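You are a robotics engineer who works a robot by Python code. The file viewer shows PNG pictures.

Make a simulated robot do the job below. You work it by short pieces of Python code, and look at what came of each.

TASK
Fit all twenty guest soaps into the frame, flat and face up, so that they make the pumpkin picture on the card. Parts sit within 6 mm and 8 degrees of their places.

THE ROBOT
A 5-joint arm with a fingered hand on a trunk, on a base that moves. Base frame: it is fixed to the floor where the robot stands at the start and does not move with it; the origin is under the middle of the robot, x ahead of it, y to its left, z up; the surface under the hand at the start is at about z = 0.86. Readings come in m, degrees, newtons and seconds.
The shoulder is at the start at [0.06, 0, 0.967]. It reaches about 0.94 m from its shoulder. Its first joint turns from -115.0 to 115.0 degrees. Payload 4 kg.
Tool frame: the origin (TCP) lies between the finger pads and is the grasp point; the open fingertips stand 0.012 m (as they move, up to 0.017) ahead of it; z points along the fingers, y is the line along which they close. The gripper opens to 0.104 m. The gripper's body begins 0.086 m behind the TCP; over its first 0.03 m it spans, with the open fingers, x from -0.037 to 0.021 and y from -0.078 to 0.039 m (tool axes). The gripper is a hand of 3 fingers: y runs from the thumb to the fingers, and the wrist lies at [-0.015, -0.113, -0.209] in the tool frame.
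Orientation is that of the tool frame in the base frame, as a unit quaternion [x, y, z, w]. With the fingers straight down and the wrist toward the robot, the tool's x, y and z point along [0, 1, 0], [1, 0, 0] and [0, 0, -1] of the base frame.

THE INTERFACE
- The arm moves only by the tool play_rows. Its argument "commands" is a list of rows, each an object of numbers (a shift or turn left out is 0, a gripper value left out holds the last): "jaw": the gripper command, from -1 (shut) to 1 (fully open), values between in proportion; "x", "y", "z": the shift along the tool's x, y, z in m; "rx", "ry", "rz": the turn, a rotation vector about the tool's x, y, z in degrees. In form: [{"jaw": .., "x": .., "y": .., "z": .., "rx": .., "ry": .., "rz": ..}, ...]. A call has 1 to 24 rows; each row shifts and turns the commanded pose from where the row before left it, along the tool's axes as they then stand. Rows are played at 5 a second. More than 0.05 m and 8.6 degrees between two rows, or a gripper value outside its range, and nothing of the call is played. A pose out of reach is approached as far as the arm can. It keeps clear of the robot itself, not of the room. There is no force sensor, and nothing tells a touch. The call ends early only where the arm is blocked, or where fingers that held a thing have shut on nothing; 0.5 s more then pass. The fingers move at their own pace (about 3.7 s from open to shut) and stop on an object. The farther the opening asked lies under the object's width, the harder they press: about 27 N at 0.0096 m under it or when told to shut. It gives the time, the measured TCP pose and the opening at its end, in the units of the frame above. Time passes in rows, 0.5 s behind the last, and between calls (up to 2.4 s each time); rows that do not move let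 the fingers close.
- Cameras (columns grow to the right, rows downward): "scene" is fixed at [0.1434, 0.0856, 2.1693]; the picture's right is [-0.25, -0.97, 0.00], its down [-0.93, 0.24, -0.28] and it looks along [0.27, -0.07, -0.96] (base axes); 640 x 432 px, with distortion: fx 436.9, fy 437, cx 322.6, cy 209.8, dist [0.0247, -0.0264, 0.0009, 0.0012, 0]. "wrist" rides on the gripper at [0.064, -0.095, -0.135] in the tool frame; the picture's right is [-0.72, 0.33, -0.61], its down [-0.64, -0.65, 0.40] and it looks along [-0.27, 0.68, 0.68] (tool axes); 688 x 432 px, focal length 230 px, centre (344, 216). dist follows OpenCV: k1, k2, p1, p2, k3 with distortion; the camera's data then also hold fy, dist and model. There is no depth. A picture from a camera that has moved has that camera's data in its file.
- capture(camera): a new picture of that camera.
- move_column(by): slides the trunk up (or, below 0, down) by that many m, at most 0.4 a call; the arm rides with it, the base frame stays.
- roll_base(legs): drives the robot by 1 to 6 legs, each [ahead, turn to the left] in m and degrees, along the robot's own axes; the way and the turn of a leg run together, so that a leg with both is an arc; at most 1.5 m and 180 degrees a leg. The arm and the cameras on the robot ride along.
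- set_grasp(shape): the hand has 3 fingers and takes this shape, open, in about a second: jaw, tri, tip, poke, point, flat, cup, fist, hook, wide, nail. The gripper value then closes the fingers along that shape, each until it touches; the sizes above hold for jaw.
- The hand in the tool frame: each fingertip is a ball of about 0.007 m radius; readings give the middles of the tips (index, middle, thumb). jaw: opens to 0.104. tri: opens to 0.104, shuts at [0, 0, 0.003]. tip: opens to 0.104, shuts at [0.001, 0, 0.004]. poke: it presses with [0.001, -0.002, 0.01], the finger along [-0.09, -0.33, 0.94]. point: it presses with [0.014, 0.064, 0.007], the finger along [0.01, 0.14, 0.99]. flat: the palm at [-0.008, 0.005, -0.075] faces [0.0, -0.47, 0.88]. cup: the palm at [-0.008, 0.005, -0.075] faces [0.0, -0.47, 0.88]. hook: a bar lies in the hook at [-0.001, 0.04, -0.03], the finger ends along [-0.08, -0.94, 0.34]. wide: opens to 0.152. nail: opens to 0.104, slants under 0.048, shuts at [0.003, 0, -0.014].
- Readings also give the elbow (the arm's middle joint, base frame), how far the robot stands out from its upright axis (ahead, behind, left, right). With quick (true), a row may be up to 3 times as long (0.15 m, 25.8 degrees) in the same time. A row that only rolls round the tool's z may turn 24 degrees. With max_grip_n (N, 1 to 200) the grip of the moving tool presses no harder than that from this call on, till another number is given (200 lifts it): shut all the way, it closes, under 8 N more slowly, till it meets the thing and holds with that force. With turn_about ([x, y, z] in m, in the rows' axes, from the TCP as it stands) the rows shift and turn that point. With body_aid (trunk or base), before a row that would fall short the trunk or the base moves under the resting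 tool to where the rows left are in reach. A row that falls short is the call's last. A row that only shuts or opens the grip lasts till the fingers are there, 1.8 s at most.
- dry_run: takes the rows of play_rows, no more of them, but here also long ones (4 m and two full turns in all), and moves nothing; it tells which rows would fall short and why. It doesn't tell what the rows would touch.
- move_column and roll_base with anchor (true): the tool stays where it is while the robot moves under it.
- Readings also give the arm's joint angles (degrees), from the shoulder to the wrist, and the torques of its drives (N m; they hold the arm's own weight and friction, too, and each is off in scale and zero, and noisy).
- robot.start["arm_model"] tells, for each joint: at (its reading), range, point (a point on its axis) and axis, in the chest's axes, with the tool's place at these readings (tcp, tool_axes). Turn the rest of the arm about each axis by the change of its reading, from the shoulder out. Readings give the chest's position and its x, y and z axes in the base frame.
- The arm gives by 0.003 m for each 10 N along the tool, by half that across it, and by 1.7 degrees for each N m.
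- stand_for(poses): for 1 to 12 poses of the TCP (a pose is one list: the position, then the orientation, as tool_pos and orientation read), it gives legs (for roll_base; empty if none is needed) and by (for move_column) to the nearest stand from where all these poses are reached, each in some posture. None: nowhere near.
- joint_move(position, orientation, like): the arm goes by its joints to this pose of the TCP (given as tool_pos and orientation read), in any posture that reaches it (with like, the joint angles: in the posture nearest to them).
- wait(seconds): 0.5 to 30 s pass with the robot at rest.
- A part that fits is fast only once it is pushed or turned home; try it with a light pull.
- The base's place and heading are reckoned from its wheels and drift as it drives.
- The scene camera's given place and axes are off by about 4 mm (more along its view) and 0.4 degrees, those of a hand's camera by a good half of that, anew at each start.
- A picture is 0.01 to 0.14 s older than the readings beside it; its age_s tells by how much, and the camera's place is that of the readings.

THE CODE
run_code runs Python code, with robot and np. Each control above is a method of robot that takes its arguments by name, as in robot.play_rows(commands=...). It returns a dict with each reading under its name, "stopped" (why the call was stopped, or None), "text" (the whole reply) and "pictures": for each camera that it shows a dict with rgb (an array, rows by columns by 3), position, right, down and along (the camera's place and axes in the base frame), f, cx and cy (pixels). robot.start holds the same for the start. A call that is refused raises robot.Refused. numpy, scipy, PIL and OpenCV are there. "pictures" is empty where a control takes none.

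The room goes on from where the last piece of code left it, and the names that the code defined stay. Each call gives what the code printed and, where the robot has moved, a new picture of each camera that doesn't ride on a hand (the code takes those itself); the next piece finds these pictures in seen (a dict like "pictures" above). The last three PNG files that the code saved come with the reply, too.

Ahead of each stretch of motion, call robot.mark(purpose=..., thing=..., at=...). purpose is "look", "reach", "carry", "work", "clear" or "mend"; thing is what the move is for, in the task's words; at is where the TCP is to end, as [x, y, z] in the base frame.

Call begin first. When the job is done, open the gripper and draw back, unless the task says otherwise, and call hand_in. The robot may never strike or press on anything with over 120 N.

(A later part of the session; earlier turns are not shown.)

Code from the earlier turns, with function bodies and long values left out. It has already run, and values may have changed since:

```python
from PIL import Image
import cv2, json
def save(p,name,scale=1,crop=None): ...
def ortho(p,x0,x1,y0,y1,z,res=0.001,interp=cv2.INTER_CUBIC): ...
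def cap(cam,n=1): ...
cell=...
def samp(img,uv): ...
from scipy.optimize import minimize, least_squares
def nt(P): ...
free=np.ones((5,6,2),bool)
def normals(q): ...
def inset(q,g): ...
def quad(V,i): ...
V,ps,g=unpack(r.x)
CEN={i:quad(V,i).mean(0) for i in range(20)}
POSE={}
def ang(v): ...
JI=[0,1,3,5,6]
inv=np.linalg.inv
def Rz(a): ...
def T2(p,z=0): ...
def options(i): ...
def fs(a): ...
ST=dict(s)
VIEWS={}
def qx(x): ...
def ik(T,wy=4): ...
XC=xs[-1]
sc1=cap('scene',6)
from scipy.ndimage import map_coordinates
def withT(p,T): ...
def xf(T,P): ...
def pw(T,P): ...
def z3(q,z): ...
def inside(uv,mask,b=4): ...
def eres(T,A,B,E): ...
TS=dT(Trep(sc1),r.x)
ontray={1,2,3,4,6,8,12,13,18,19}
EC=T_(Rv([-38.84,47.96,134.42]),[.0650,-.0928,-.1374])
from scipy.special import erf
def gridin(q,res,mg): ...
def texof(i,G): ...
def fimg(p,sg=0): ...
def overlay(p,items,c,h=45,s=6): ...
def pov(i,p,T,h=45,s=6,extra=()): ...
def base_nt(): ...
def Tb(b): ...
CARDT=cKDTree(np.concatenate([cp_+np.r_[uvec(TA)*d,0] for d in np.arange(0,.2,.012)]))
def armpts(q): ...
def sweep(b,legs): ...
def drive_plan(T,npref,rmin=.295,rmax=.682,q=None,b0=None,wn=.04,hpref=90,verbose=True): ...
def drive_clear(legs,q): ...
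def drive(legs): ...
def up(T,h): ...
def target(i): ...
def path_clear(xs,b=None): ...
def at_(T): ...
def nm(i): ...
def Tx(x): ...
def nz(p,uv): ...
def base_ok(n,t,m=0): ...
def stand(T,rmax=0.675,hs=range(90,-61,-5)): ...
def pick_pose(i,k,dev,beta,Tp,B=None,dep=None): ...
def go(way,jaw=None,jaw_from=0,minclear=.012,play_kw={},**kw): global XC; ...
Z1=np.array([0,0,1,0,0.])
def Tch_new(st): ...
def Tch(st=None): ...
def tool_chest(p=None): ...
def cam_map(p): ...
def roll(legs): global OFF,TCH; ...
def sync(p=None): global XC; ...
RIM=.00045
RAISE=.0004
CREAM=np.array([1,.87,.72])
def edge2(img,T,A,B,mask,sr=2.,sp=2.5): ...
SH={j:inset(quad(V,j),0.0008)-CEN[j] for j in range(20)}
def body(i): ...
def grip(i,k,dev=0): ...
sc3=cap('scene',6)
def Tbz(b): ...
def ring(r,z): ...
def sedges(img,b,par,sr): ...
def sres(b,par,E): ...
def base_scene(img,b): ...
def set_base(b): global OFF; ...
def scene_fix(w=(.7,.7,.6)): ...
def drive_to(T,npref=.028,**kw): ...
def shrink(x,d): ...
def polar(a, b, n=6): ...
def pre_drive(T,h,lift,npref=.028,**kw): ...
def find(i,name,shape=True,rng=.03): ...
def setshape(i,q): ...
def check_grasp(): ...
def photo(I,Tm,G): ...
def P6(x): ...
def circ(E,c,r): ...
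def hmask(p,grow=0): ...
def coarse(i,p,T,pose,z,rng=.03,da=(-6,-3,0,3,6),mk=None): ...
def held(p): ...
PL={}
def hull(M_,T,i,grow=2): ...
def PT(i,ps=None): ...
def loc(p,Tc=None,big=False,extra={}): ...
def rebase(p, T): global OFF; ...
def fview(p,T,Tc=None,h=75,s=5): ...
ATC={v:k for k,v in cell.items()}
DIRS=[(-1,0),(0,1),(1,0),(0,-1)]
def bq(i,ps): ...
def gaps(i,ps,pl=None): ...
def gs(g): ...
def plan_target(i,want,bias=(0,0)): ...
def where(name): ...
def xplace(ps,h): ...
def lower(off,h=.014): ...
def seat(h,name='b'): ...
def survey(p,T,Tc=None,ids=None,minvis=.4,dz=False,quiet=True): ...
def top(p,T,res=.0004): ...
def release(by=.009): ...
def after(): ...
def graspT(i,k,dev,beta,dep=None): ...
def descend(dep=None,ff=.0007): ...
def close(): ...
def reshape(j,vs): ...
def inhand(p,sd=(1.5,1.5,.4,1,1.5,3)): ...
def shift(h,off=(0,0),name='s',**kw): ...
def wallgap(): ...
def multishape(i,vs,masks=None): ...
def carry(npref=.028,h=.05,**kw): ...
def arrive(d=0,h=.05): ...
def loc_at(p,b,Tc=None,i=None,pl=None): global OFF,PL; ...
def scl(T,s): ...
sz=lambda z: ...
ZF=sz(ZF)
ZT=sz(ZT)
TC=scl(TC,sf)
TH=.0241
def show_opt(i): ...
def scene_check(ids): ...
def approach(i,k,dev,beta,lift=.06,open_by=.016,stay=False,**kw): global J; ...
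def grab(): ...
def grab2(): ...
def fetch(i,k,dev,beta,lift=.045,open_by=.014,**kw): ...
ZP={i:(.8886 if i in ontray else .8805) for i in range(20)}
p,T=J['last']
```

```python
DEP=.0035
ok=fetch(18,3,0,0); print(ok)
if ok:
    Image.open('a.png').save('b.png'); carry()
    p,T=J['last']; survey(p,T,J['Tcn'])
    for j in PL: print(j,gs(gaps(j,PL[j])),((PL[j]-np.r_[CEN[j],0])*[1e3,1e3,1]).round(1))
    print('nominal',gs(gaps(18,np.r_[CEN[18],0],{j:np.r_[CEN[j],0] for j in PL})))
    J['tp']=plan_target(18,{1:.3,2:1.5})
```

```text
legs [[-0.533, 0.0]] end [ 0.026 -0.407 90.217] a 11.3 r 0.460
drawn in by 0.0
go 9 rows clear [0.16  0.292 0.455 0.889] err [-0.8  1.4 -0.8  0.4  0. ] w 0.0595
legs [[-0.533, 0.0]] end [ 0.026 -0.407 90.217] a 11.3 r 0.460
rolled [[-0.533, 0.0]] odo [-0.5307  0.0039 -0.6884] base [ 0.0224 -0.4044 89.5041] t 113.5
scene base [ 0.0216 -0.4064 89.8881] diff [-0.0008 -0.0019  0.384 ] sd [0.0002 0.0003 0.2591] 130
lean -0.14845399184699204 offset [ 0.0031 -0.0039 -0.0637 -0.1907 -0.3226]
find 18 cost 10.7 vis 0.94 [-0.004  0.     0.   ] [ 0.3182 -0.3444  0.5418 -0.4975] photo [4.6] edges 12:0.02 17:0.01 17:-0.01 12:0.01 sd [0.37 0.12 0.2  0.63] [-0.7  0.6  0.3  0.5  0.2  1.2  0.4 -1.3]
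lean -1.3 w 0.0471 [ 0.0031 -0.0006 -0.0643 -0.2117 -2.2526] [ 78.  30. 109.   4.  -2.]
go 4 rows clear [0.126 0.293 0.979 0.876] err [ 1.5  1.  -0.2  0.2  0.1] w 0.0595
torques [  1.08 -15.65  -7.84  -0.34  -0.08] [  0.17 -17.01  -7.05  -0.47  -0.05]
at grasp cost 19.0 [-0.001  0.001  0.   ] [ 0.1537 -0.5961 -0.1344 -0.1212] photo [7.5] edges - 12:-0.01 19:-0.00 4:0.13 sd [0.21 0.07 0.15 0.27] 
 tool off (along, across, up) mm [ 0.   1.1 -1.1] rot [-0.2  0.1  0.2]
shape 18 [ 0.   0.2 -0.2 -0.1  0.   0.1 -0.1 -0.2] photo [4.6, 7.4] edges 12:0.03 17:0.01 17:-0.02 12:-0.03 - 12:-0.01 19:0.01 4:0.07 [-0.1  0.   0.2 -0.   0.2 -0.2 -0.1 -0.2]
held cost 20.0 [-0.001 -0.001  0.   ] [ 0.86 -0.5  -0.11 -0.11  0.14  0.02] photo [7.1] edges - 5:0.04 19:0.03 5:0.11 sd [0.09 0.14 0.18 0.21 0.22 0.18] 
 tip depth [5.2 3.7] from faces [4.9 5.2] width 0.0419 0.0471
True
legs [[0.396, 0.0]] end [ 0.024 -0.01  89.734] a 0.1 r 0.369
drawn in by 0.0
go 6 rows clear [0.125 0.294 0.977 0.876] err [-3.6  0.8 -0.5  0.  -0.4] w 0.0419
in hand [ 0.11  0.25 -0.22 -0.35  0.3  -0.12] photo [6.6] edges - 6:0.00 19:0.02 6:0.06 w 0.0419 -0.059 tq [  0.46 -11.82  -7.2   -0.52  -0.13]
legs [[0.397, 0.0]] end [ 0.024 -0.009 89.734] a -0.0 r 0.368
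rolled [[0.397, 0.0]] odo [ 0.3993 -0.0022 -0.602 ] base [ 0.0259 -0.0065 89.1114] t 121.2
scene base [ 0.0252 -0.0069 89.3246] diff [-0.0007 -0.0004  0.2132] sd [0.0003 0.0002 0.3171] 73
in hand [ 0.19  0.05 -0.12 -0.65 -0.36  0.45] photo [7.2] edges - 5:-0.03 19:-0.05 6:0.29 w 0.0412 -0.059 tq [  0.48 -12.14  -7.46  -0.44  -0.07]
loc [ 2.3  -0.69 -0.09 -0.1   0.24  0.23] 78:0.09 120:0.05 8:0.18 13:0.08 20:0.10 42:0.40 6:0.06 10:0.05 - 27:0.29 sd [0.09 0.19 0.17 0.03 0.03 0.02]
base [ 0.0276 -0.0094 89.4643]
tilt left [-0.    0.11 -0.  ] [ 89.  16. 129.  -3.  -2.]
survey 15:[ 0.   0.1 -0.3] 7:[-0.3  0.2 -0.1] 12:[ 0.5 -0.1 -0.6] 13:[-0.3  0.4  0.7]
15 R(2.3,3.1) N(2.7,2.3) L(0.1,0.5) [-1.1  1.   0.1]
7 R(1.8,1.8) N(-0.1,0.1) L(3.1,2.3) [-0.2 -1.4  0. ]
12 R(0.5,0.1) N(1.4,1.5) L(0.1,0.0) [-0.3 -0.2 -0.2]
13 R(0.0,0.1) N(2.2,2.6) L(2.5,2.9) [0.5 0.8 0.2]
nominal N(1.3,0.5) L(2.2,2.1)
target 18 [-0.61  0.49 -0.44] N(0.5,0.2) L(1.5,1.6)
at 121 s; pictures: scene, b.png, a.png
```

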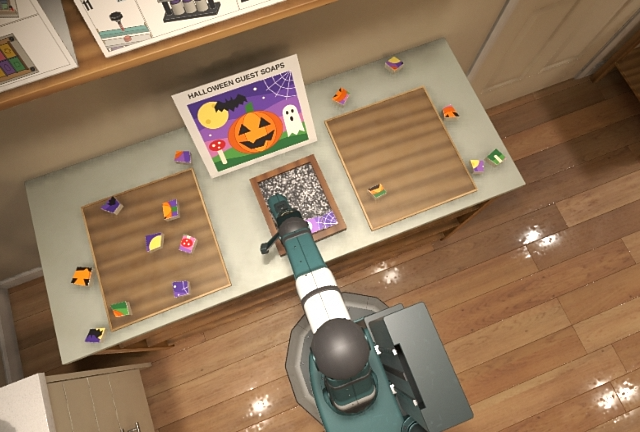

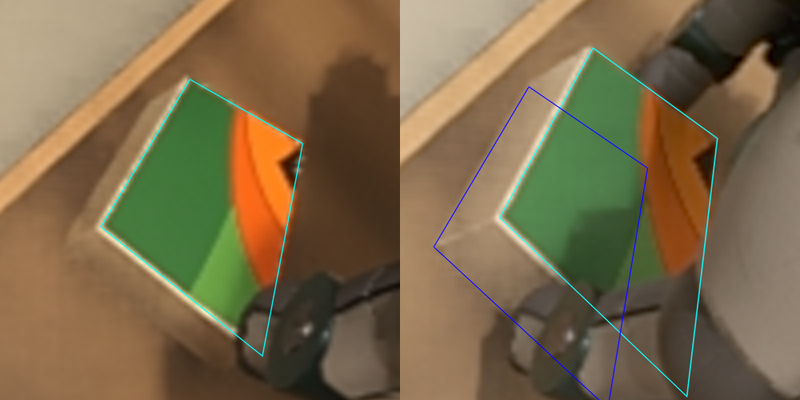

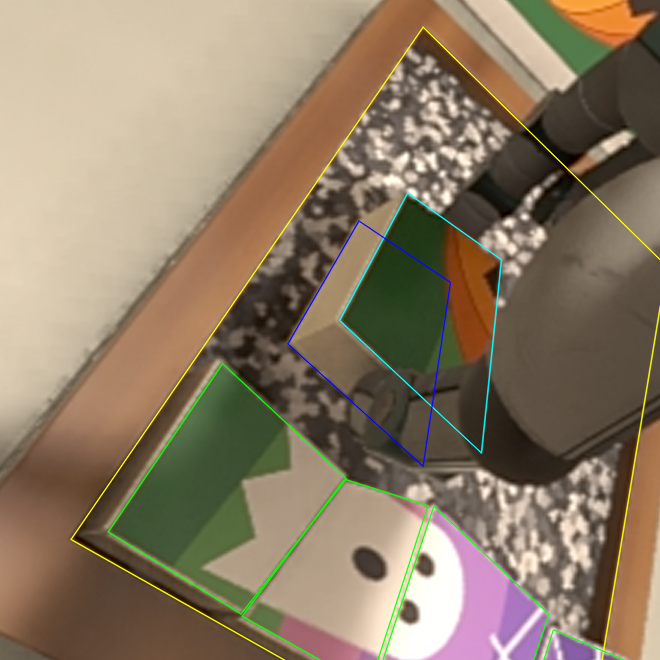

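```python
def hrel():
    i=J['i']; ft=xf(J['Tcn']@inv(EC),np.array([[0,.025,.0042],[0,-.027,.0028]])); h=0.0005
    for f,low in zip(ft,(.0088,.0103)):
        k=np.argmax(normals(body(i))@f[:2]); rc=(cell[i][0]+DIRS[k][0],cell[i][1]+DIRS[k][1])
        top=(ZT-ZF) if rc not in ATC else (TH if ATC[rc] in PL else 0); h=max(h,top-f[2]+low-TH+.0005)
    return h
J['tp']=plan_target(18,{1:-.2,2:1.7}); h=hrel(); print(h)
lower((1,3.5),h+.0025); shift(h)
```

```text
target 18 [-0.41 -0.04 -0.44] N(-0.0,-0.2) L(1.7,1.8)
0.014602623301731506
go 3 rows clear [0.185 0.365 0.669 0.906] err [1.2 1.1 1.1 0.1 0.1] w 0.0412
in hand [ 0.08  0.03 -0.01 -0.31 -0.06  0.47] photo [7.1] edges - 5:-0.04 19:-0.07 5:0.03 w 0.0412 -0.059 tq [  0.33 -13.01  -7.06  -0.4   -0.07]
loc [ 1.05 -0.26 -0.43 -0.1   0.14 -0.04] 60:0.22 122:0.05 7:0.27 13:0.15 16:0.19 43:0.17 5:0.15 12:0.12 - 28:0.22 sd [0.08 0.11 0.18 0.02 0.02 0.02]
soap: off target [0.38 3.24 0.04] height 17.9 tilt [ 0.4 -0.3] N(3.3,3.0) L(2.1,2.2)
go 1 rows clear [0.186 0.367 0.668 0.904] err [ 0.8 -0.8 -0.9 -0.3  0. ] w 0.0412
in hand [ 0.09  0.01  0.01 -0.49 -0.21  0.41] photo [7.3] edges - 5:-0.05 19:-0.07 6:0.40 w 0.0412 -0.059 tq [  0.28 -12.71  -6.73  -0.26  -0.04]
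loc [ 0.48  0.33 -0.24 -0.12  0.15 -0.02] 42:0.21 122:0.05 7:0.21 11:0.10 17:0.09 43:0.13 5:0.10 12:0.13 - 20:0.34 sd [0.07 0.11 0.18 0.02 0.02 0.02]
soap: off target [-0.53  0.89 -0.01] height 13.7 tilt [ 0.3 -0.1] N(0.8,0.6) L(1.1,1.3)
at 123 s; pictures: scene, a.png
```

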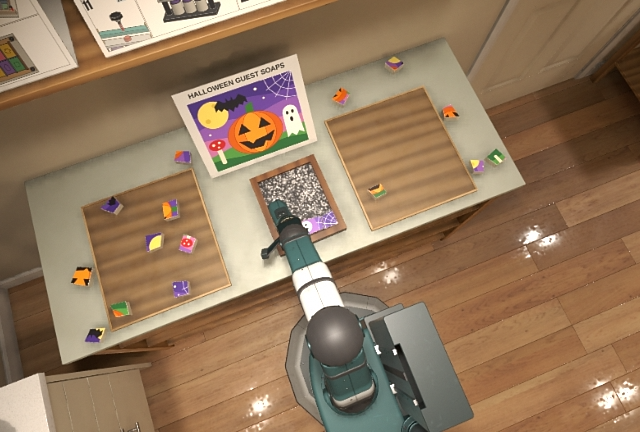

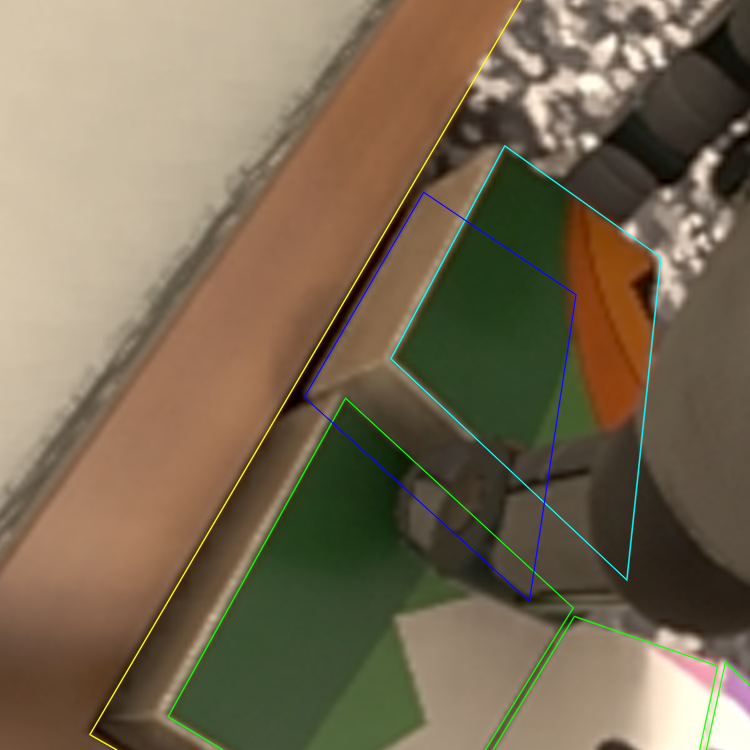

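```python
release(.005); print(np.array(ST['joint torques'])[JI])
```

```text
loc [-0.02  0.21 -0.34 -0.12  0.13  0.01] 38:0.21 122:0.05 7:0.17 11:0.11 17:0.05 43:0.12 5:0.18 12:0.09 - 20:0.27 sd [0.07 0.11 0.18 0.02 0.02 0.02]
18 0.8138075313807531 [-0.44 -0.2  -0.09  1.78 -0.67  0.77] photo [6.3] edges 12:0.05 5:-0.09 18:-0.11 11:0.06 sd [0.31 0.45 0.2  0.71 0.37 0.44]
survey 18:[-0.4 -0.2 -0.1  1.8 -0.7  0.8]
survey 15:[-0.  -0.1 -0. ] 7:[ 0.1 -0.1  0. ] 12:[-0.1 -0.   0.1] 13:[-0.2 -0.   0.3] 18:[ 0.3  0.9 -0.1]
placed 18 cost 12 from target [-0.21  1.79 -0.07] from nominal [-0.62  1.75 -0.51] N(1.7,1.6) L(1.4,1.7) w 0.0519
[  0.61 -12.27  -6.76  -0.4   -0.06]
at 125 s; pictures: scene, a.png
```

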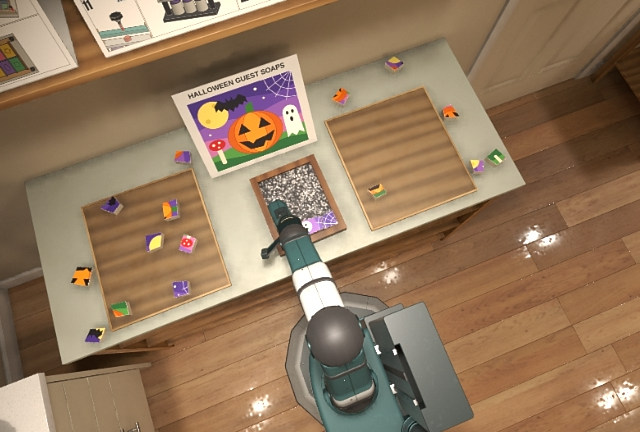

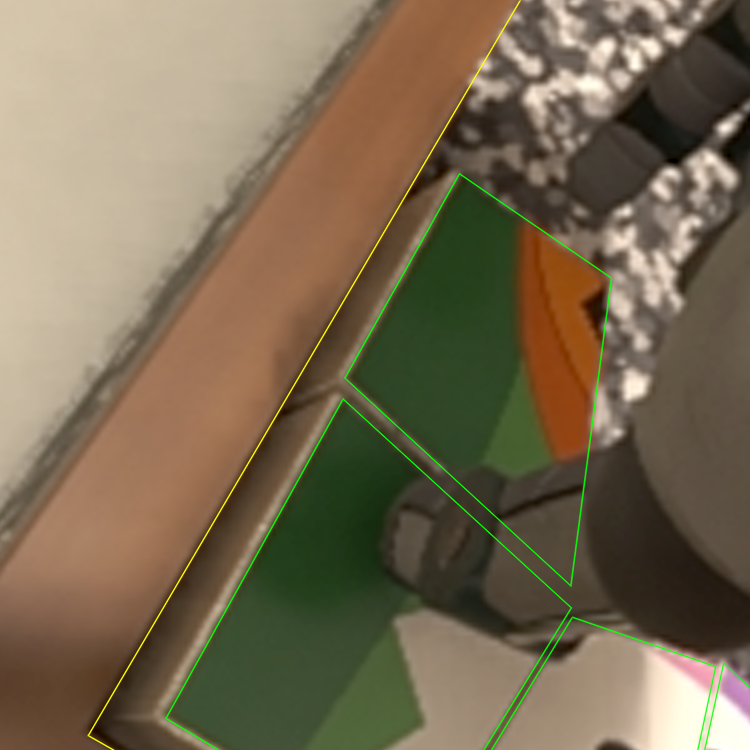

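```python
BY={4:0,3:-.9,2:-1.3,1:-1.6,0:-.6}; BX={3:-.4,2:-.8,1:-1.1,0:-.3}
def plan2(i,bx=None,by=None):
    b=np.array([BX[cell[i][0]] if bx is None else bx,BY[cell[i][1]] if by is None else by])/1000; nomi={j:np.r_[CEN[j],0] for j in PL}
    th=least_squares(lambda t:np.r_[[np.diff(v)[0] for v in gaps(i,np.r_[CEN[i],t[0]],nomi).values()],t*.7],[0.]).x[0]
    J['tp']=np.r_[CEN[i]+b,th]; print('nominal',gs(gaps(i,np.r_[CEN[i],th],nomi)),'yaw %.1f'%th,'target',gs(gaps(i,J['tp'])))
    nb=[k for k in range(4) if ATC.get((cell[i][0]+DIRS[k][0],cell[i][1]+DIRS[k][1])) in PL]
    def f(x):
        ps=J['tp']+np.r_[x/1000,0]; return np.r_[[3*min(sep(i,ps,j)-2.8,0) for j in PL],x*.3]
    off=least_squares(f,[1.,1.]).x; print('way in',off.round(1),gs(gaps(i,J['tp']+np.r_[off/1000,0]))); J['off']=off; return off
def sep(i,ps,j):
    a,b=bq(i,ps),bq(j,PL[j]); return 1000*max(((q2@normals(q1).T).min(0)-(q1*normals(q1)).sum(1)).max() for q1,q2 in ((a,b),(b,a)))
def state():
    print('state',' '.join('%d:%s'%(j,((PL[j]-np.r_[CEN[j],0])*[1e3,1e3,1]).round(1)) for j in PL))
def bring(**kw):
    Image.open('a.png').save('b.png'); carry(**kw); p,T=J['last']; survey(p,T,J['Tcn']); state(); plan2(J['i'])
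def put(auto=True):
    h=hrel(); lower(J['off'],max(h+.0025,.0135)); e=shift(max(h,.0115) if wallgap()<8 else h)
    if abs(e[:2]).max()>1.3 or wallgap()<.8 or J['h']>h+.002 and wallgap()>8: e=shift(max(h,.0115) if wallgap()<.8 else h,name='t')
    if auto and abs(e[:2]).max()<1.5 and abs(e[2])<2.5 and wallgap()>.8 and J['h']<max(h,.0115)+.002: release(.005); state()
    else: print('CHECK before release',h)
scene_check([j for j in range(20) if j not in PL])
ok=fetch(14,1,0,-9); print(ok)
```

```text
scene change {0: 2, 1: 1, 2: 0, 3: 2, 4: 2, 5: 1, 6: 2, 8: 1, 9: 1, 10: 1, 11: 1, 14: 1, 16: 0, 17: 2, 19: 2}
legs [[-0.438, 0.0]] end [ 0.023 -0.448 89.402] a -16.6 r 0.551
drawn in by 0.0
go 9 rows clear [0.058 0.207 0.668 0.903] err [-1.5  0.8  0.5  0.5 -0.1] w 0.0561
legs [[-0.438, 0.0]] end [ 0.023 -0.448 89.402] a -16.6 r 0.551
rolled [[-0.438, 0.0]] odo [-0.4447  0.0033 -0.1433] base [ 0.0198 -0.4542 89.2532] t 129.7
scene base [ 0.0193 -0.4568 89.2616] diff [-0.0004 -0.0026  0.0084] sd [0.0002 0.0003 0.2653] 141
lean -8.437717895844102 offset [ 0.0103 -0.0044 -0.0656 -0.2228  1.0343]
find 14 cost 21.8 vis 1.00 [-0.003 -0.001  3.   ] [-0.4042 -0.8484 -2.2131 -0.204 ] photo [5.7] edges 13:-0.02 11:-0.01 21:0.01 21:0.04 sd [0.26 0.19 0.17 0.49] [ 1.2 -0.8 -0.1  2.5  0.9  0.2  0.4 -0.2]
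lean -10.6 w 0.0423 [ 0.0094 -0.0004 -0.0656 -0.7003 -2.4598] [105.  42.  89.  11. -17.]
go 5 rows clear [0.38  0.215 1.161 0.868] err [-0.3  0.4  0.1  0.2 -0.2] w 0.0561
torques [  1.4  -20.18  -7.85  -0.47  -0.1 ] [  0.15 -20.09  -7.85  -0.45  -0.03]
at grasp cost 19.4 [0. 0. 0.] [-0.0738  0.2298 -0.0447  0.3041] photo [8.5] edges 13:-0.02 7:-0.07 7:-0.01 11:-0.02 sd [0.21 0.16 0.13 0.25] 
 tool off (along, across, up) mm [-0.3 -0.6 -1.4] rot [0.2 0.1 0.1]
shape 14 [-0.1 -0.1 -0.1 -0.  -0.  -0.  -0.  -0.1] photo [5.7, 8.5] edges 13:0.01 11:0.03 21:-0.00 21:0.06 13:-0.01 7:0.04 8:0.02 11:-0.04 [ 0.  -0.1  0.1  0.3  0.3 -0.8 -0.   0.1]
held cost 20.5 [-0.001  0.002  0.   ] [ 0.55 -0.43 -0.06  0.02 -0.13 -0.03] photo [8.9] edges 13:0.02 3:0.09 7:-0.05 10:0.05 sd [0.12 0.15 0.18 0.18 0.18 0.16] 
 tip depth [5.3 4.1] from faces [5.9 6.1] width 0.0382 0.0423
True
at 133 s; pictures: scene, a.png
```

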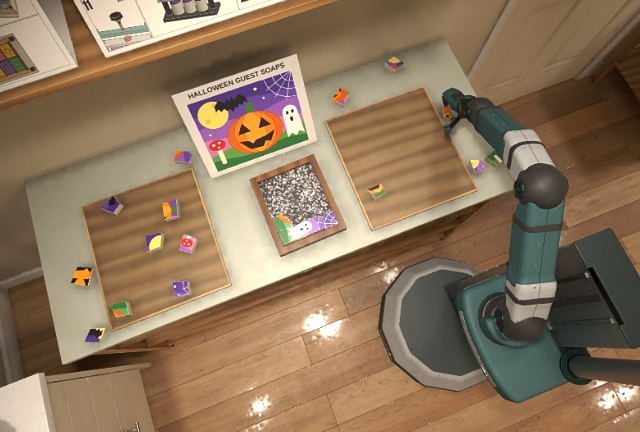

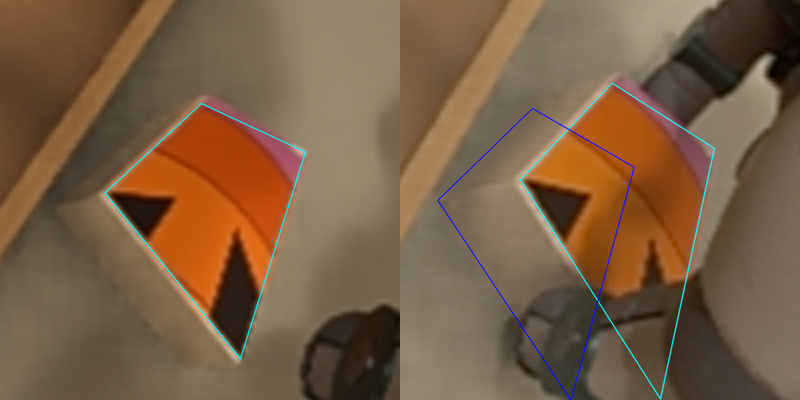

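```python
VS=V.copy()
def update_V(ids):
    def un(x): v=VS.copy(); v[free]+=x[:-1]/1000; return v,x[-1]/1000
    def f(x):
        v,g=un(x); return np.r_[np.concatenate([((inset(quad(v,j),g)-SH[j]-CEN[j])/.0004).ravel() for j in ids]),x[:-1]/1.]
    r=least_squares(f,np.r_[np.zeros(free.sum()),.9],loss='soft_l1'); v,g=un(r.x)
    for j in range(20):
        if j not in ids: SH[j]=inset(quad(v,j),g)-CEN[j]
    print('inset %.2f'%(g*1000))
old=SH[14].copy(); update_V(list(PL)); print((SH[14]-old)*1000); SH[14][[0,3]]=old[[0,3]]
f=J['f']; J['g']['Tc']=multishape(14,[(f['p'],inv(f['Tp'])@f['T']),(J['g']['p'],J['g']['Tc'])])[1]; J['w']=grip(14,1)[2]; held(VIEWS['c14'])
save(np.uint8(255*(pov(14,VIEWS['c14'],J['Tc'],50,5)/255)**.7),'a.png')
bring()
```

```text
inset 0.81
[[-1.2161  0.8934]
 [-0.7784 -3.214 ]
 [-0.696   0.7246]
 [-0.9338  0.6007]]
shape 14 [-0.1 -0.1 -0.2 -0.  -0.1 -0.1 -0.1  0. ] photo [5.7, 8.5] edges 14:0.03 9:0.02 21:0.01 21:0.05 14:0.01 5:-0.06 7:-0.05 11:-0.03 [-0.   0.   0.2 -0.5  0.4  0.2 -0.   0. ]
held cost 20.6 [0.    0.002 0.   ] [-0.46 -0.45 -0.08  0.01 -0.09 -0.03] photo [8.9] edges 14:0.04 4:0.06 7:-0.08 9:0.05 sd [0.12 0.15 0.18 0.17 0.17 0.15] 
 tip depth [5.2 4. ] from faces [5.  6.2] width 0.0382 0.0435
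legs [[0.494, 0.0]] end [ 0.026  0.038 89.258] a -8.5 r 0.598
drawn in by 0.0
go 28 rows clear [0.351 0.216 1.161 0.867] err [ 0.6  0.3  0.4 -0.3  0.3] w 0.0389
in hand [-0.14  0.58  0.4  -0.05  0.7   0.2 ] photo [13.1] edges 14:-0.25 3:0.67 5:0.07 10:-0.14 w 0.0389 -0.0594 tq [  0.05 -20.25  -7.44   1.02  -0.07]
legs [[0.491, 0.0]] end [ 0.026  0.035 89.258] a -8.1 r 0.597
rolled [[0.491, 0.0]] odo [ 0.4973 -0.0005 -0.6876] base [ 0.0264  0.0412 88.5465] t 142.1
scene base [ 0.0288  0.0455 88.8022] diff [0.0024 0.0043 0.2557] sd [0.0003 0.0003 0.3276] 55
in hand [ 0.17  0.69  0.55 -0.31  0.25  0.62] photo [12.9] edges 14:-0.13 3:0.29 5:0.05 10:-0.28 w 0.0389 -0.0594 tq [  0.58 -20.18  -7.34   1.04  -0.11]
loc [ 3.21 -2.18 -0.22  0.05 -0.11  0.1 ] 362:0.07 - - 56:0.04 14:0.07 22:0.05 - 49:0.20 - 19:0.05 sd [0.19 0.15 0.1  0.04 0.05 0.01]
base [ 0.031   0.0407 88.8049]
tilt left [-0.   -0.02 -0.  ] [ 98.  47.  76.  95. 163.]
survey 15:[ 0.2 -0.1  0.1] 7:[ 0.1 -0.  -0. ] 12:[ 0.4 -0.2  0. ]
state 15:[-0.9  0.9  0.1] 7:[-0.1 -1.5 -0. ] 12:[-0.2 -0.3 -0.2] 13:[0.4 0.8 0.4] 18:[-0.6  1.7 -0.5]
nominal N(0.2,0.7) L(1.3,1.2) yaw 0.5 target N(-0.1,0.3) L(0.7,0.2)
way in [1.5 4.4] N(3.8,4.2) L(3.2,2.8)
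at 142 s; pictures: scene, b.png, a.png
```

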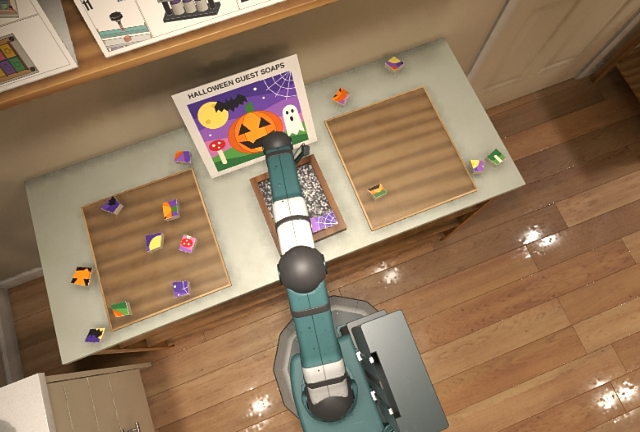

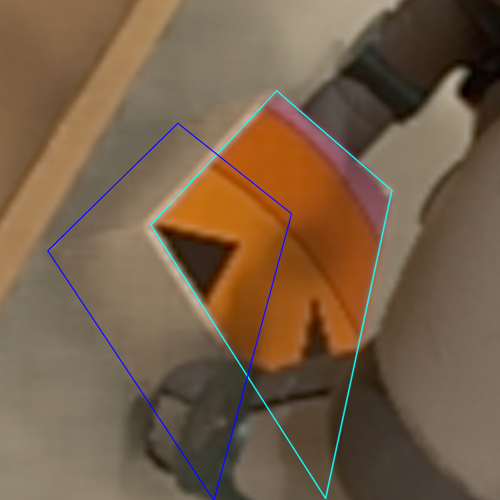

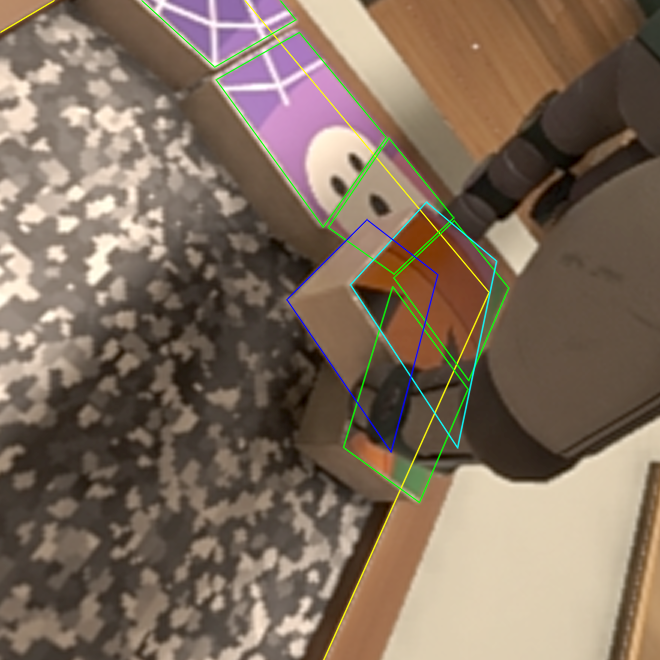

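```python
put()
```

```text
go 3 rows clear [0.174 0.264 0.664 0.906] err [ 0.3  0.5  1.3 -0.  -0.1] w 0.0389
in hand [-0.04  0.3   0.14 -0.24  0.38  0.79] photo [13.0] edges 14:-0.12 3:0.37 6:0.28 9:-0.39 w 0.0389 -0.0594 tq [  0.78 -20.17  -7.02   0.92  -0.08]
loc [-0.16  0.21 -0.27  0.02 -0.13  0.03] 314:0.09 - - 53:0.04 1:0.35 24:0.02 - 46:0.25 - 20:0.11 sd [0.18 0.1  0.1  0.03 0.06 0.02]
soap: off target [0.83 3.54 0.31] height 17.7 tilt [ 0.7 -0.3] N(3.2,3.5) L(2.5,1.7)
go 1 rows clear [0.174 0.266 0.664 0.904] err [-1.5 -0.5  0.5  0.   0.2] w 0.0389
in hand [-0.09  0.33  0.14 -0.3   0.58  0.71] photo [13.1] edges 14:-0.12 3:0.19 5:0.03 9:-0.29 w 0.0389 -0.0594 tq [  0.24 -21.06  -6.61   0.94  -0.07]
loc [-0.1   0.65 -0.33 -0.01 -0.18  0.04] 310:0.10 - - 52:0.04 1:0.35 25:0.05 - 45:0.28 - 19:0.09 sd [0.18 0.1  0.09 0.03 0.06 0.02]
soap: off target [ 1.06  0.71 -0.37] height 15.2 tilt [ 0.5 -0.1] N(0.2,0.9) L(1.8,1.6)
loc [-0.58 -0.56 -0.52 -0.01 -0.17 -0.04] 288:0.10 - - 52:0.03 1:0.31 25:0.03 - 44:0.28 - 19:0.10 sd [0.18 0.1  0.09 0.03 0.06 0.02]
14 0.8213399503722084 [-0.39  0.18 -1.05  0.47 -1.13 -0.18] photo [8.6] edges 10:-0.33 - - 11:-0.27 sd [0.43 0.51 0.25 0.7  0.41 0.37]
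survey 14:[-0.4  0.2 -1.1  0.5 -1.1 -0.2]
survey 15:[ 0.1 -0.7  0.6] 7:[-0.  -0.1  0. ] 12:[ 0.1  0.2 -1.7] 14:[-0.5 -0.2 -0.7]
placed 14 cost 39 from target [ 0.57  0.5  -1.09] from nominal [-0.23 -0.4  -0.54] N(0.2,0.8) L(1.0,1.5) w 0.0477
state 15:[-0.7  0.2  0.7] 7:[-0.1 -1.6  0. ] 12:[-0.1 -0.2 -1. ] 13:[0.4 0.8 0.4] 18:[-0.6  1.7 -0.5] 14:[-0.2 -0.4 -0.5]
at 145 s; pictures: scene, a.png
```

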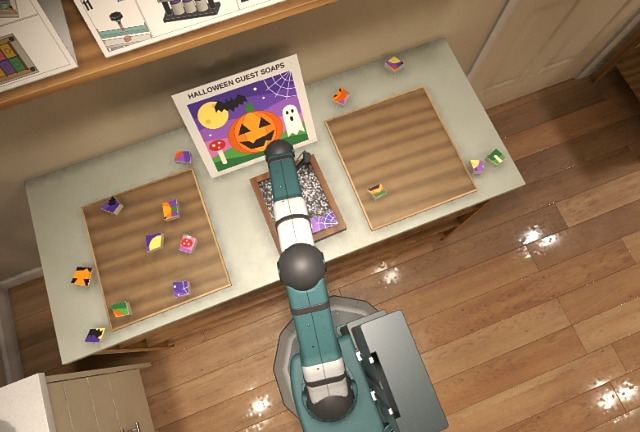

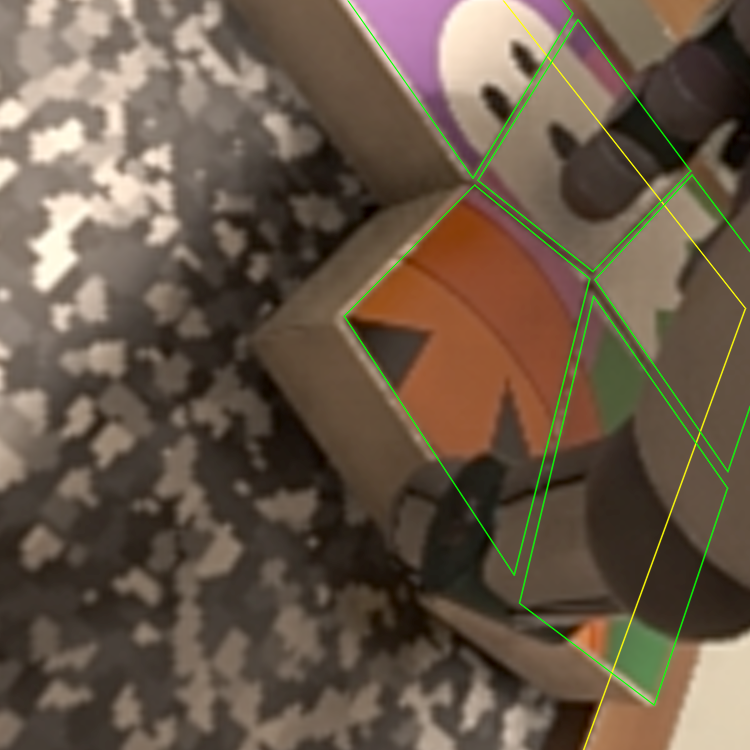

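```python
update_V(list(PL))
print(nt(POSE[0]),nt(np.array([[.7824,.4164],[.7608,.3648],[.7018,.3146]])),nt(xf(T2(POSE[0]),z3(SH[0],0))),nt(xf(TC,[[-.142,.182,0],[.168,.182,0]])))
for dev,beta in ((0,14),(0,8),(0,4),(5,4),(5,0),(0,0)):
    G,w=graspT(0,3,dev,beta); Tg=T2(POSE[0],ZP[0])@G
    try:
        legs,b=drive_plan(Tg,.028,wn=.015); x=ik(inv(Tb(b))@Tg)[0]; P,r=armpts(qx(x)); print(dev,beta,path_clear([x,x+.06*Z1],b),(CARDT.query(xf(Tb(b),P))[0]-r)[:11].round(3))
    except Exception as e: print(dev,beta,e)
```

```text
inset 0.84
[0.8322 0.2843] [[0.8284 0.3151]
 [0.8005 0.2666]
 [0.7357 0.2242]] [[0.8424 0.2583]
 [0.8009 0.2662]
 [0.8273 0.3145]
 [0.8567 0.2971]] [[0.7333 0.2254]
 [0.8882 0.225 ]]
legs [[0.247, 2.0]] end [ 0.032  0.287 90.837] a -6.6 r 0.674
0 14 [0.0006 0.0517 0.4177 0.8685] [0.034 0.064 0.018 0.003 0.001 0.012 0.055 0.037 0.113 0.046 0.095]
legs [[0.354, 0.0], [0.0, -8.837]] end [ 0.038  0.394 80.   ] a -13.9 r 0.681
0 8 [0.0093 0.0503 0.3116 0.8685] [0.034 0.064 0.022 0.01  0.009 0.02  0.058 0.044 0.123 0.051 0.098]
legs [[0.435, 0.0], [0.0, -33.837]] end [ 0.04   0.476 55.   ] a -19.1 r 0.679
0 4 [0.0146 0.0486 0.2401 0.8685] [0.034 0.064 0.024 0.015 0.015 0.027 0.06  0.048 0.13  0.055 0.101]
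legs [[0.36, 0.0], [0.0, -13.837]] end [ 0.039  0.401 75.   ] a -14.1 r 0.681
5 4 [0.0148 0.0471 0.3063 0.8685] [0.038 0.061 0.028 0.017 0.015 0.023 0.056 0.045 0.127 0.051 0.097]
5 0 no stand
0 0 no stand
at 145 s; pictures: none, as the robot has not moved
```

```python
def scene_fix(w=(.8,.8,.6)):
    b=base_nt(); bb,sd,n=base_scene(cap('scene',3)['rgb'],b); bb=bb+[.003,np.interp(bb[1],[-.5,0],[.002,-.004]),.1]; print('scene base',bb,'diff',bb-b,'sd %.2f'%sd[2],n)
    if n>25 and sd[2]<.8: set_base(b+(bb-b)*np.array(w)*min(1,.4/sd[2]))
sync(J['last'][0]); approach(0,3,5,4,lift=.045,open_by=.014); save(J['f']['p'],'b.png',1.3)
```

```text
legs [[0.36, 0.0], [0.0, -13.837]] end [ 0.039  0.401 75.   ] a -14.1 r 0.681
drawn in by 0.14
go 26 rows clear [0.039 0.186 0.664 0.904] err [ 0.  -0.1  0.1  0.3  0.1] w 0.0521
legs [[0.36, 0.0], [0.0, -13.837]] end [ 0.039  0.401 75.   ] a -14.1 r 0.681
rolled [[0.36, 0.0], [0.0, -13.837]] odo [  0.3627   0.0002 -13.3535] base [ 0.0383  0.4033 75.0165] t 154.4
scene base [ 0.0398  0.4049 75.0649] diff [0.0015 0.0016 0.0484] sd 0.25 109
lean 3.789354512122671 offset [-0.0002 -0.1395 -0.0649 -0.3604 -0.5452]
go 5 rows clear [0.015 0.047 0.302 0.924] err [1.7 0.3 0.1 0.1 0.1] w 0.0521
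find 0 cost 18.9 vis 0.78 [-0.001  0.001  0.   ] [ 0.327   0.2614  0.4169 -0.4297] photo [6.1] edges 3:0.03 15:-0.00 3:0.00 16:-0.01 sd [0.32 0.27 0.24 0.67] [-0.1 -1.3 -0.2  0.1  0.1  0.4  0.4  0.2]
at 156 s; pictures: scene, a.png, b.png
```

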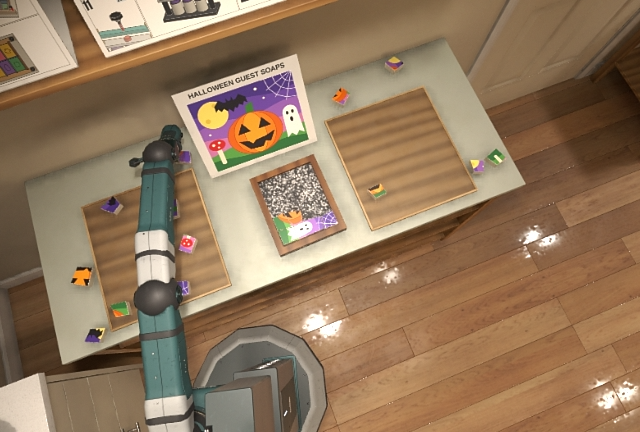

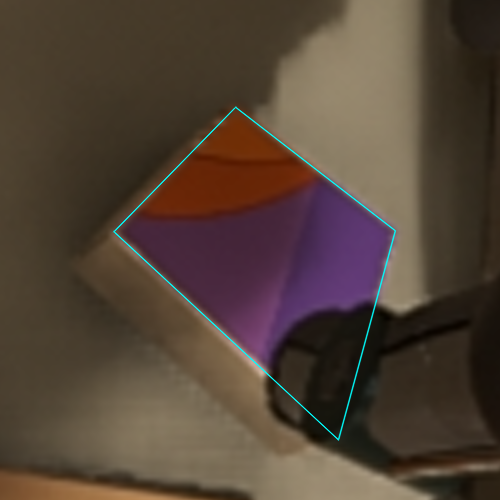

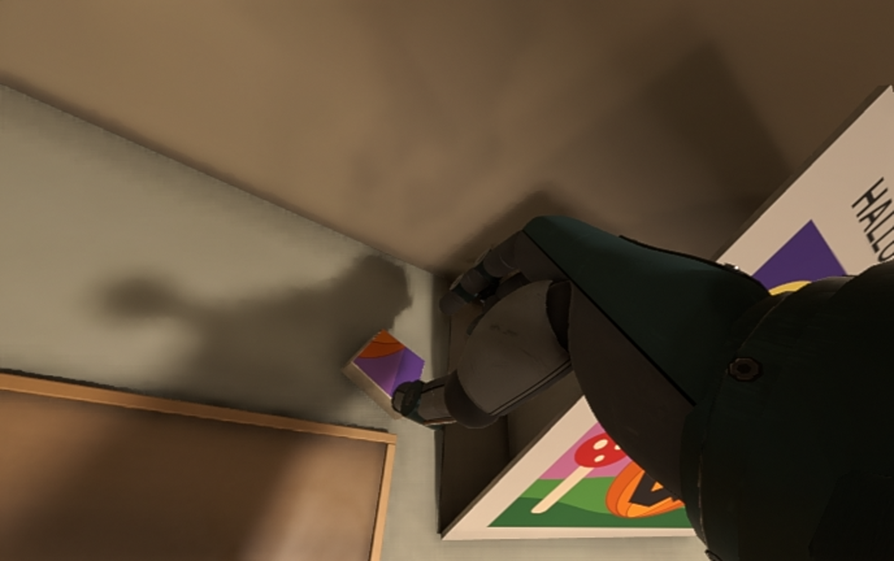

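```python
ok=grab(); print(ok)
if ok: bring()
```

```text
lean 4.5 w 0.0377 [-0.0005  0.0007 -0.0553 -0.1181  0.9742] [89. 68. 38. 36.  7.]
go 4 rows clear [0.016 0.047 0.302 0.868] err [-1.9  1.   0.4 -0.1 -0.4] w 0.0521
torques [  0.51 -25.02  -8.63  -0.39  -0.05] [  0.38 -25.3   -8.54  -0.51  -0.05]
at grasp cost 15.4 [ 0.    -0.001  0.   ] [ 1.3466 -0.0815 -0.0746 -2.3315] photo [10.0] edges - 12:0.00 14:-0.61 14:-0.38 sd [0.2  0.16 0.19 0.33] 
 tool off (along, across, up) mm [-2.4 -1.3  1.8] rot [ 0.1 -0.2  0.3]
CHECK grasp
False
at 157 s; pictures: scene, a.png
```

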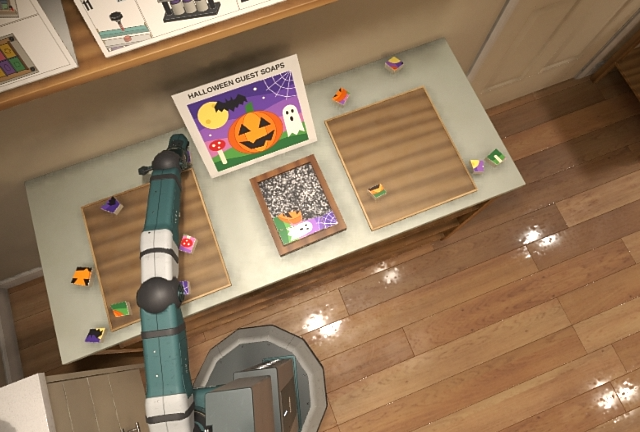

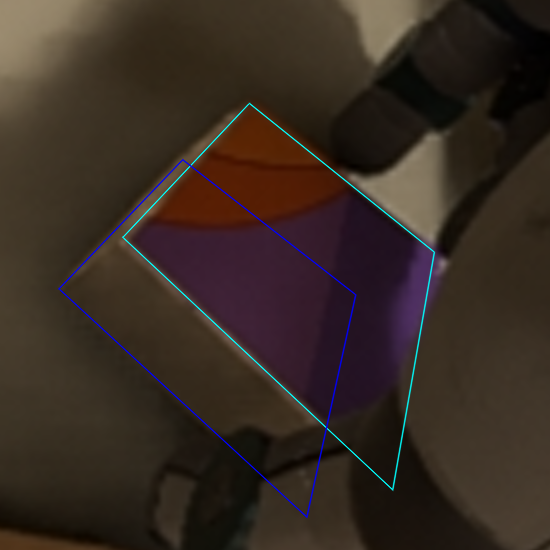

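```python
def edge2(img,T,A,B,mask,sr=2.,sp=2.5,gain=None):
    n=int(np.clip(np.linalg.norm(np.diff(pw(T,[A,B]),axis=0))/sp,5,30)); t=np.linspace(.1,.9,n)[:,None]; P=A+(B-A)*t
    out=np.cross(B-A,[0,0,1.]); out*=np.sign(out@A)/np.linalg.norm(out)
    uv=pw(T,P); e=pw(T,P+(B-A)*1e-3)-uv; e/=np.linalg.norm(e,axis=1)[:,None]; nn=np.c_[-e[:,1],e[:,0]]; nn*=np.sign(((pw(T,P+out*1e-3)-uv)*nn).sum(1))[:,None]
    wr=max(np.mean(((pw(T,P+out*RIM-[0,0,RAISE])-uv)*nn).sum(1)),0.)
    ok=inside(uv+nn*3,mask,2)&inside(uv-nn*3,mask,2); uv,e,nn,t,P=uv[ok],e[ok],nn[ok],t[ok],P[ok]
    if not len(uv): return np.zeros((0,5))
    hw=11; ss=np.arange(-sr-hw*.25,sr+hw*.25+.01,.25); pr=0
    for a in (-1.6,-.8,0,.8,1.6):
        g=(uv[:,None]+nn[:,None]*(ss[None,:,None]+wr/2)+a*e[:,None]).astype(np.float32); pr=pr+cv2.remap(img,g[...,0],g[...,1],cv2.INTER_CUBIC)/5
    if gain is not None: pr=pr/gain(P[:,:2])[:,None,None]
    u=np.arange(-hw,hw+1)*.25; fi=.5-.5*erf((u+wr/2)/.75); fo=.5+.5*erf((u-wr/2)/.75); fr=1-fi-fo
    D=np.zeros((3,len(u),7))
    for c in range(3): D[c,:,c]=fi; D[c,:,3+c]=fo; D[c,:,6]=fr*CREAM[c]
    D=np.r_[D.reshape(-1,7),[[0]*6+[.6]]]; Pm=np.eye(len(D))-D@np.linalg.pinv(D)
    Wn=np.lib.stride_tricks.sliding_window_view(pr,2*hw+1,axis=1); tot=((Wn-Wn.mean(3,keepdims=True))**2).sum((2,3))
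    Y=np.concatenate([Wn.reshape(Wn.shape[:2]+(-1,)),np.full(Wn.shape[:2]+(1,),.6*220)],2); sc=(((Y@Pm)**2).sum(2)+600)/(tot+1); s2=ss[hw:-hw]; o=[]
    for k in range(len(uv)):
        gg=sc[k]; pk=[j for j in range(1,len(gg)-1) if gg[j]<=gg[j-1] and gg[j]<gg[j+1] and gg[j]<.4]
        if not pk: continue
        j=min(pk,key=lambda j:gg[j]+.06*(s2[j]/sr)**2); d=s2[j]+.125*(gg[j-1]-gg[j+1])/(gg[j-1]-2*gg[j]+gg[j+1]); o.append(np.r_[t[k],uv[k]+nn[k]*d,nn[k]])
    return np.array(o).reshape(-1,5)
def fitp(i,vs,fun,x0,pri,shape=False,it=3,we=1.,wp=1.,masks=None,sr=2.):
    x=np.r_[x0,np.zeros(8 if shape else 0)].astype(float); n=len(x0); masks=masks or [hmask(p) for p in vs]
    shp=lambda x:SH[i]+(x[n:].reshape(4,2)/1000 if shape else 0)
    for k in range(it):
        Ts=fun(x[:n]); q=shp(x); Q=z3(q,0); D=[]
        for p,T,mk in zip(vs,Ts,masks):
            G=gridin(q,.0009,.0028 if k==0 else .0018); G=G[inside(pw(T,z3(G,0)),mk)]; im=fimg(p,.9 if k==0 else .5); Tm=texof(i,G); I=samp(im,pw(T,z3(G,0)))
            def gain(P):
                d=((P[:,None]-G)**2).sum(2); w=np.exp(-(d-d.min(1,keepdims=True))/.003**2); return np.clip((w@I.sum(1))/(w@Tm.sum(1)),.3,1.25)
            D.append((im,G,Tm,[edge2(fimg(p),T,Q[j],Q[(j+1)%4],mk,sr=sr+1 if k==0 else sr,gain=gain) for j in range(4)]))
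        def f(x,parts=False):
            Q=z3(shp(x),0); a=[];b=[]
            for T,(im,G,Tm,E) in zip(fun(x[:n]),D):
                uv=pw(T,z3(G,0)); I=np.stack([map_coordinates(im[...,c],[uv[:,1],uv[:,0]],order=1,mode='nearest',output=float) for c in range(3)],1)
                a.append(photo(I,Tm,G)); b+=[eres(T,Q[j],Q[(j+1)%4],E[j]) for j in range(4)]
            if parts: return a,b
            e=np.concatenate(b)/.3; e=np.sign(e)*np.sqrt(np.log1p(e*e))
            return np.r_[np.concatenate(a)/30*wp,e*we,pri(x[:n]),x[n:]/.7]
        xx=x.copy(); r=least_squares(lambda d:f(xx+d),np.zeros(len(x)),jac=lambda d:np.stack([(f(xx+d+h)-f(xx+d-h))/.1 for h in np.eye(len(x))*.05],1),max_nfev=15,xtol=1e-3,ftol=1e-4); x=xx+r.x
    a,b=f(x,True); sd=np.sqrt(np.diag(inv(r.jac.T@r.jac+1e-9*np.eye(len(x)))))
    return x[:n],shp(x),'photo %s edges %s sd %s'%([round(float(v.std()),1) for v in a],' '.join('%d:%.2f'%(len(e),np.median(e)) if len(e) else '-' for e in b),sd[:n].round(2))
update_V(list(PL)); f=J['f']
Ts=multishape(0,[(f['p'],inv(f['Tp'])@f['T']),(J['g']['p'],inv(f['Tp'])@J['g']['T'])]); print((SH[0]+CEN[0])*1000)
G=graspT(0,3,5,J['b'])[0]; A=Ts[1]@inv(EC); print(Rz(-ang(G[:3,1]))@(A[:3,3]-G[:3,3])*1000)
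save(np.uint8(255*(np.hstack([overlay(p,[(T,z3(SH[0],0),(0,255,255))],pw(T,[0,0,0]),45,7) for p,T in zip((f['p'],J['g']['p']),Ts)])/255)**.55),'a.png')
```

```text
inset 0.84
shape 0 [ 0.4  0.7 -1.3 -0.   1.1  1.5 -1.9 -0.1] photo [6.4, 10.3] edges 3:0.04 16:0.03 13:0.06 16:0.11 - 19:-0.04 11:-0.12 14:-0.06 [-0.1 -1.3 -0.1 -0.1 -1.9  0.5 -0.   0.1]
[[ 40.9286 -29.2746]
 [ 48.3811 -69.6893]
 [ -7.9858 -61.8023]
 [ -0.4144 -28.5654]]
[-2.2101 -1.4787  1.3927]
at 157 s; pictures: a.png
```

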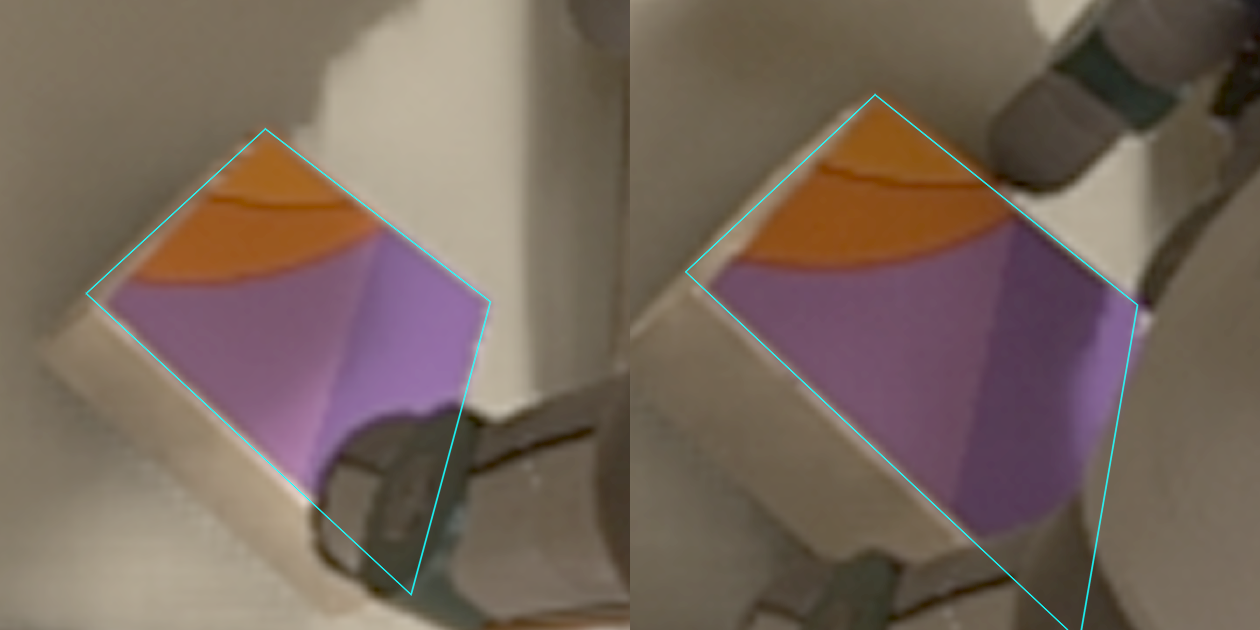

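```python
edge_luma=edge2
YW=np.array([.299,.587,.114])
def chroma(c):
    y=c@YW; r=c-y[...,None]*CREAM/(CREAM@YW); return np.stack([r[...,0],r[...,2]],-1)
CUR={}
def edge2(img,T,A,B,mask,sr=2.,sp=2.5,gain=None):
    n=int(np.clip(np.linalg.norm(np.diff(pw(T,[A,B]),axis=0))/sp,5,30)); t=np.linspace(.1,.9,n)[:,None]; P=A+(B-A)*t
    out=np.cross(B-A,[0,0,1.]); out*=np.sign(out@A)/np.linalg.norm(out)
    uv=pw(T,P); e=pw(T,P+(B-A)*1e-3)-uv; e/=np.linalg.norm(e,axis=1)[:,None]; nn=np.c_[-e[:,1],e[:,0]]; nn*=np.sign(((pw(T,P+out*1e-3)-uv)*nn).sum(1))[:,None]
    ok=inside(uv+nn*3,mask,2)&inside(uv-nn*3,mask,2)
    tc=np.stack([texof(CUR['i'],(P+out*d)[:,:2]) for d in (-.0025,-.001,.0005)]); ok&=np.abs(tc-tc[1]).max((0,2))<38
    L=edge_luma(img,T,A,B,mask,sr,sp,gain); ss=np.arange(-sr-3,sr+3.01,.25); u=np.arange(-12,13)*.25; ker=-u*np.exp(-u*u/2/1.1**2); ker/=ker[:12].sum(); o=[]; gn=gain(P[:,:2])
    for k in np.where(ok)[0]:
        c=chroma(tc[1,k]); m=np.linalg.norm(c)
        g=uv[k]+nn[k]*ss[:,None]; pr=np.mean([samp(img,g+a*e[k]) for a in (-1.2,0,1.2)],0)/gn[k]
        if m>28:
            sg=chroma(pr)@(c/m); d=np.correlate(sg,ker); s2=ss[12:-12]; j=d.argmax()
            if j in (0,len(d)-1) or d[j]<max(14,.33*m): continue
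            o.append(np.r_[t[k],uv[k]+nn[k]*(s2[j]+.125*(d[j-1]-d[j+1])/(d[j-1]-2*d[j]+d[j+1])),nn[k]])
        else: o+=list(L[np.abs(L[:,0]-t[k])<1e-6])
    return np.array(o).reshape(-1,5)
_fitp=fitp
def fitp(i,*a,**k): CUR['i']=i; return _fitp(i,*a,**k)
update_V(list(PL)); f=J['f']
Ts=multishape(0,[(f['p'],inv(f['Tp'])@f['T']),(J['g']['p'],inv(f['Tp'])@J['g']['T'])]); print((SH[0]+CEN[0])*1000)
G=graspT(0,3,5,J['b'])[0]; A=Ts[1]@inv(EC); print(Rz(-ang(G[:3,1]))@(A[:3,3]-G[:3,3])*1000)
save(np.uint8(255*(np.hstack([overlay(p,[(T,z3(SH[0],0),(0,255,255))],pw(T,[0,0,0]),45,7) for p,T in zip((f['p'],J['g']['p']),Ts)])/255)**.55),'a.png')
```

```text
inset 0.84
shape 0 [-0.3 -0.4  0.5 -0.2  0.8  1.4 -2.6 -1. ] photo [6.1, 9.9] edges 3:0.01 15:-0.01 13:-0.10 16:-0.06 - 18:0.02 14:0.07 11:0.45 [-0.1 -1.4  0.1  0.5  0.9  0.7  0.5 -0.1]
[[ 40.8975 -29.3448]
 [ 48.522  -69.043 ]
 [ -5.2253 -61.6461]
 [  0.1284 -28.7816]]
[-2.2167 -0.9681  2.1424]
at 157 s; pictures: a.png
```

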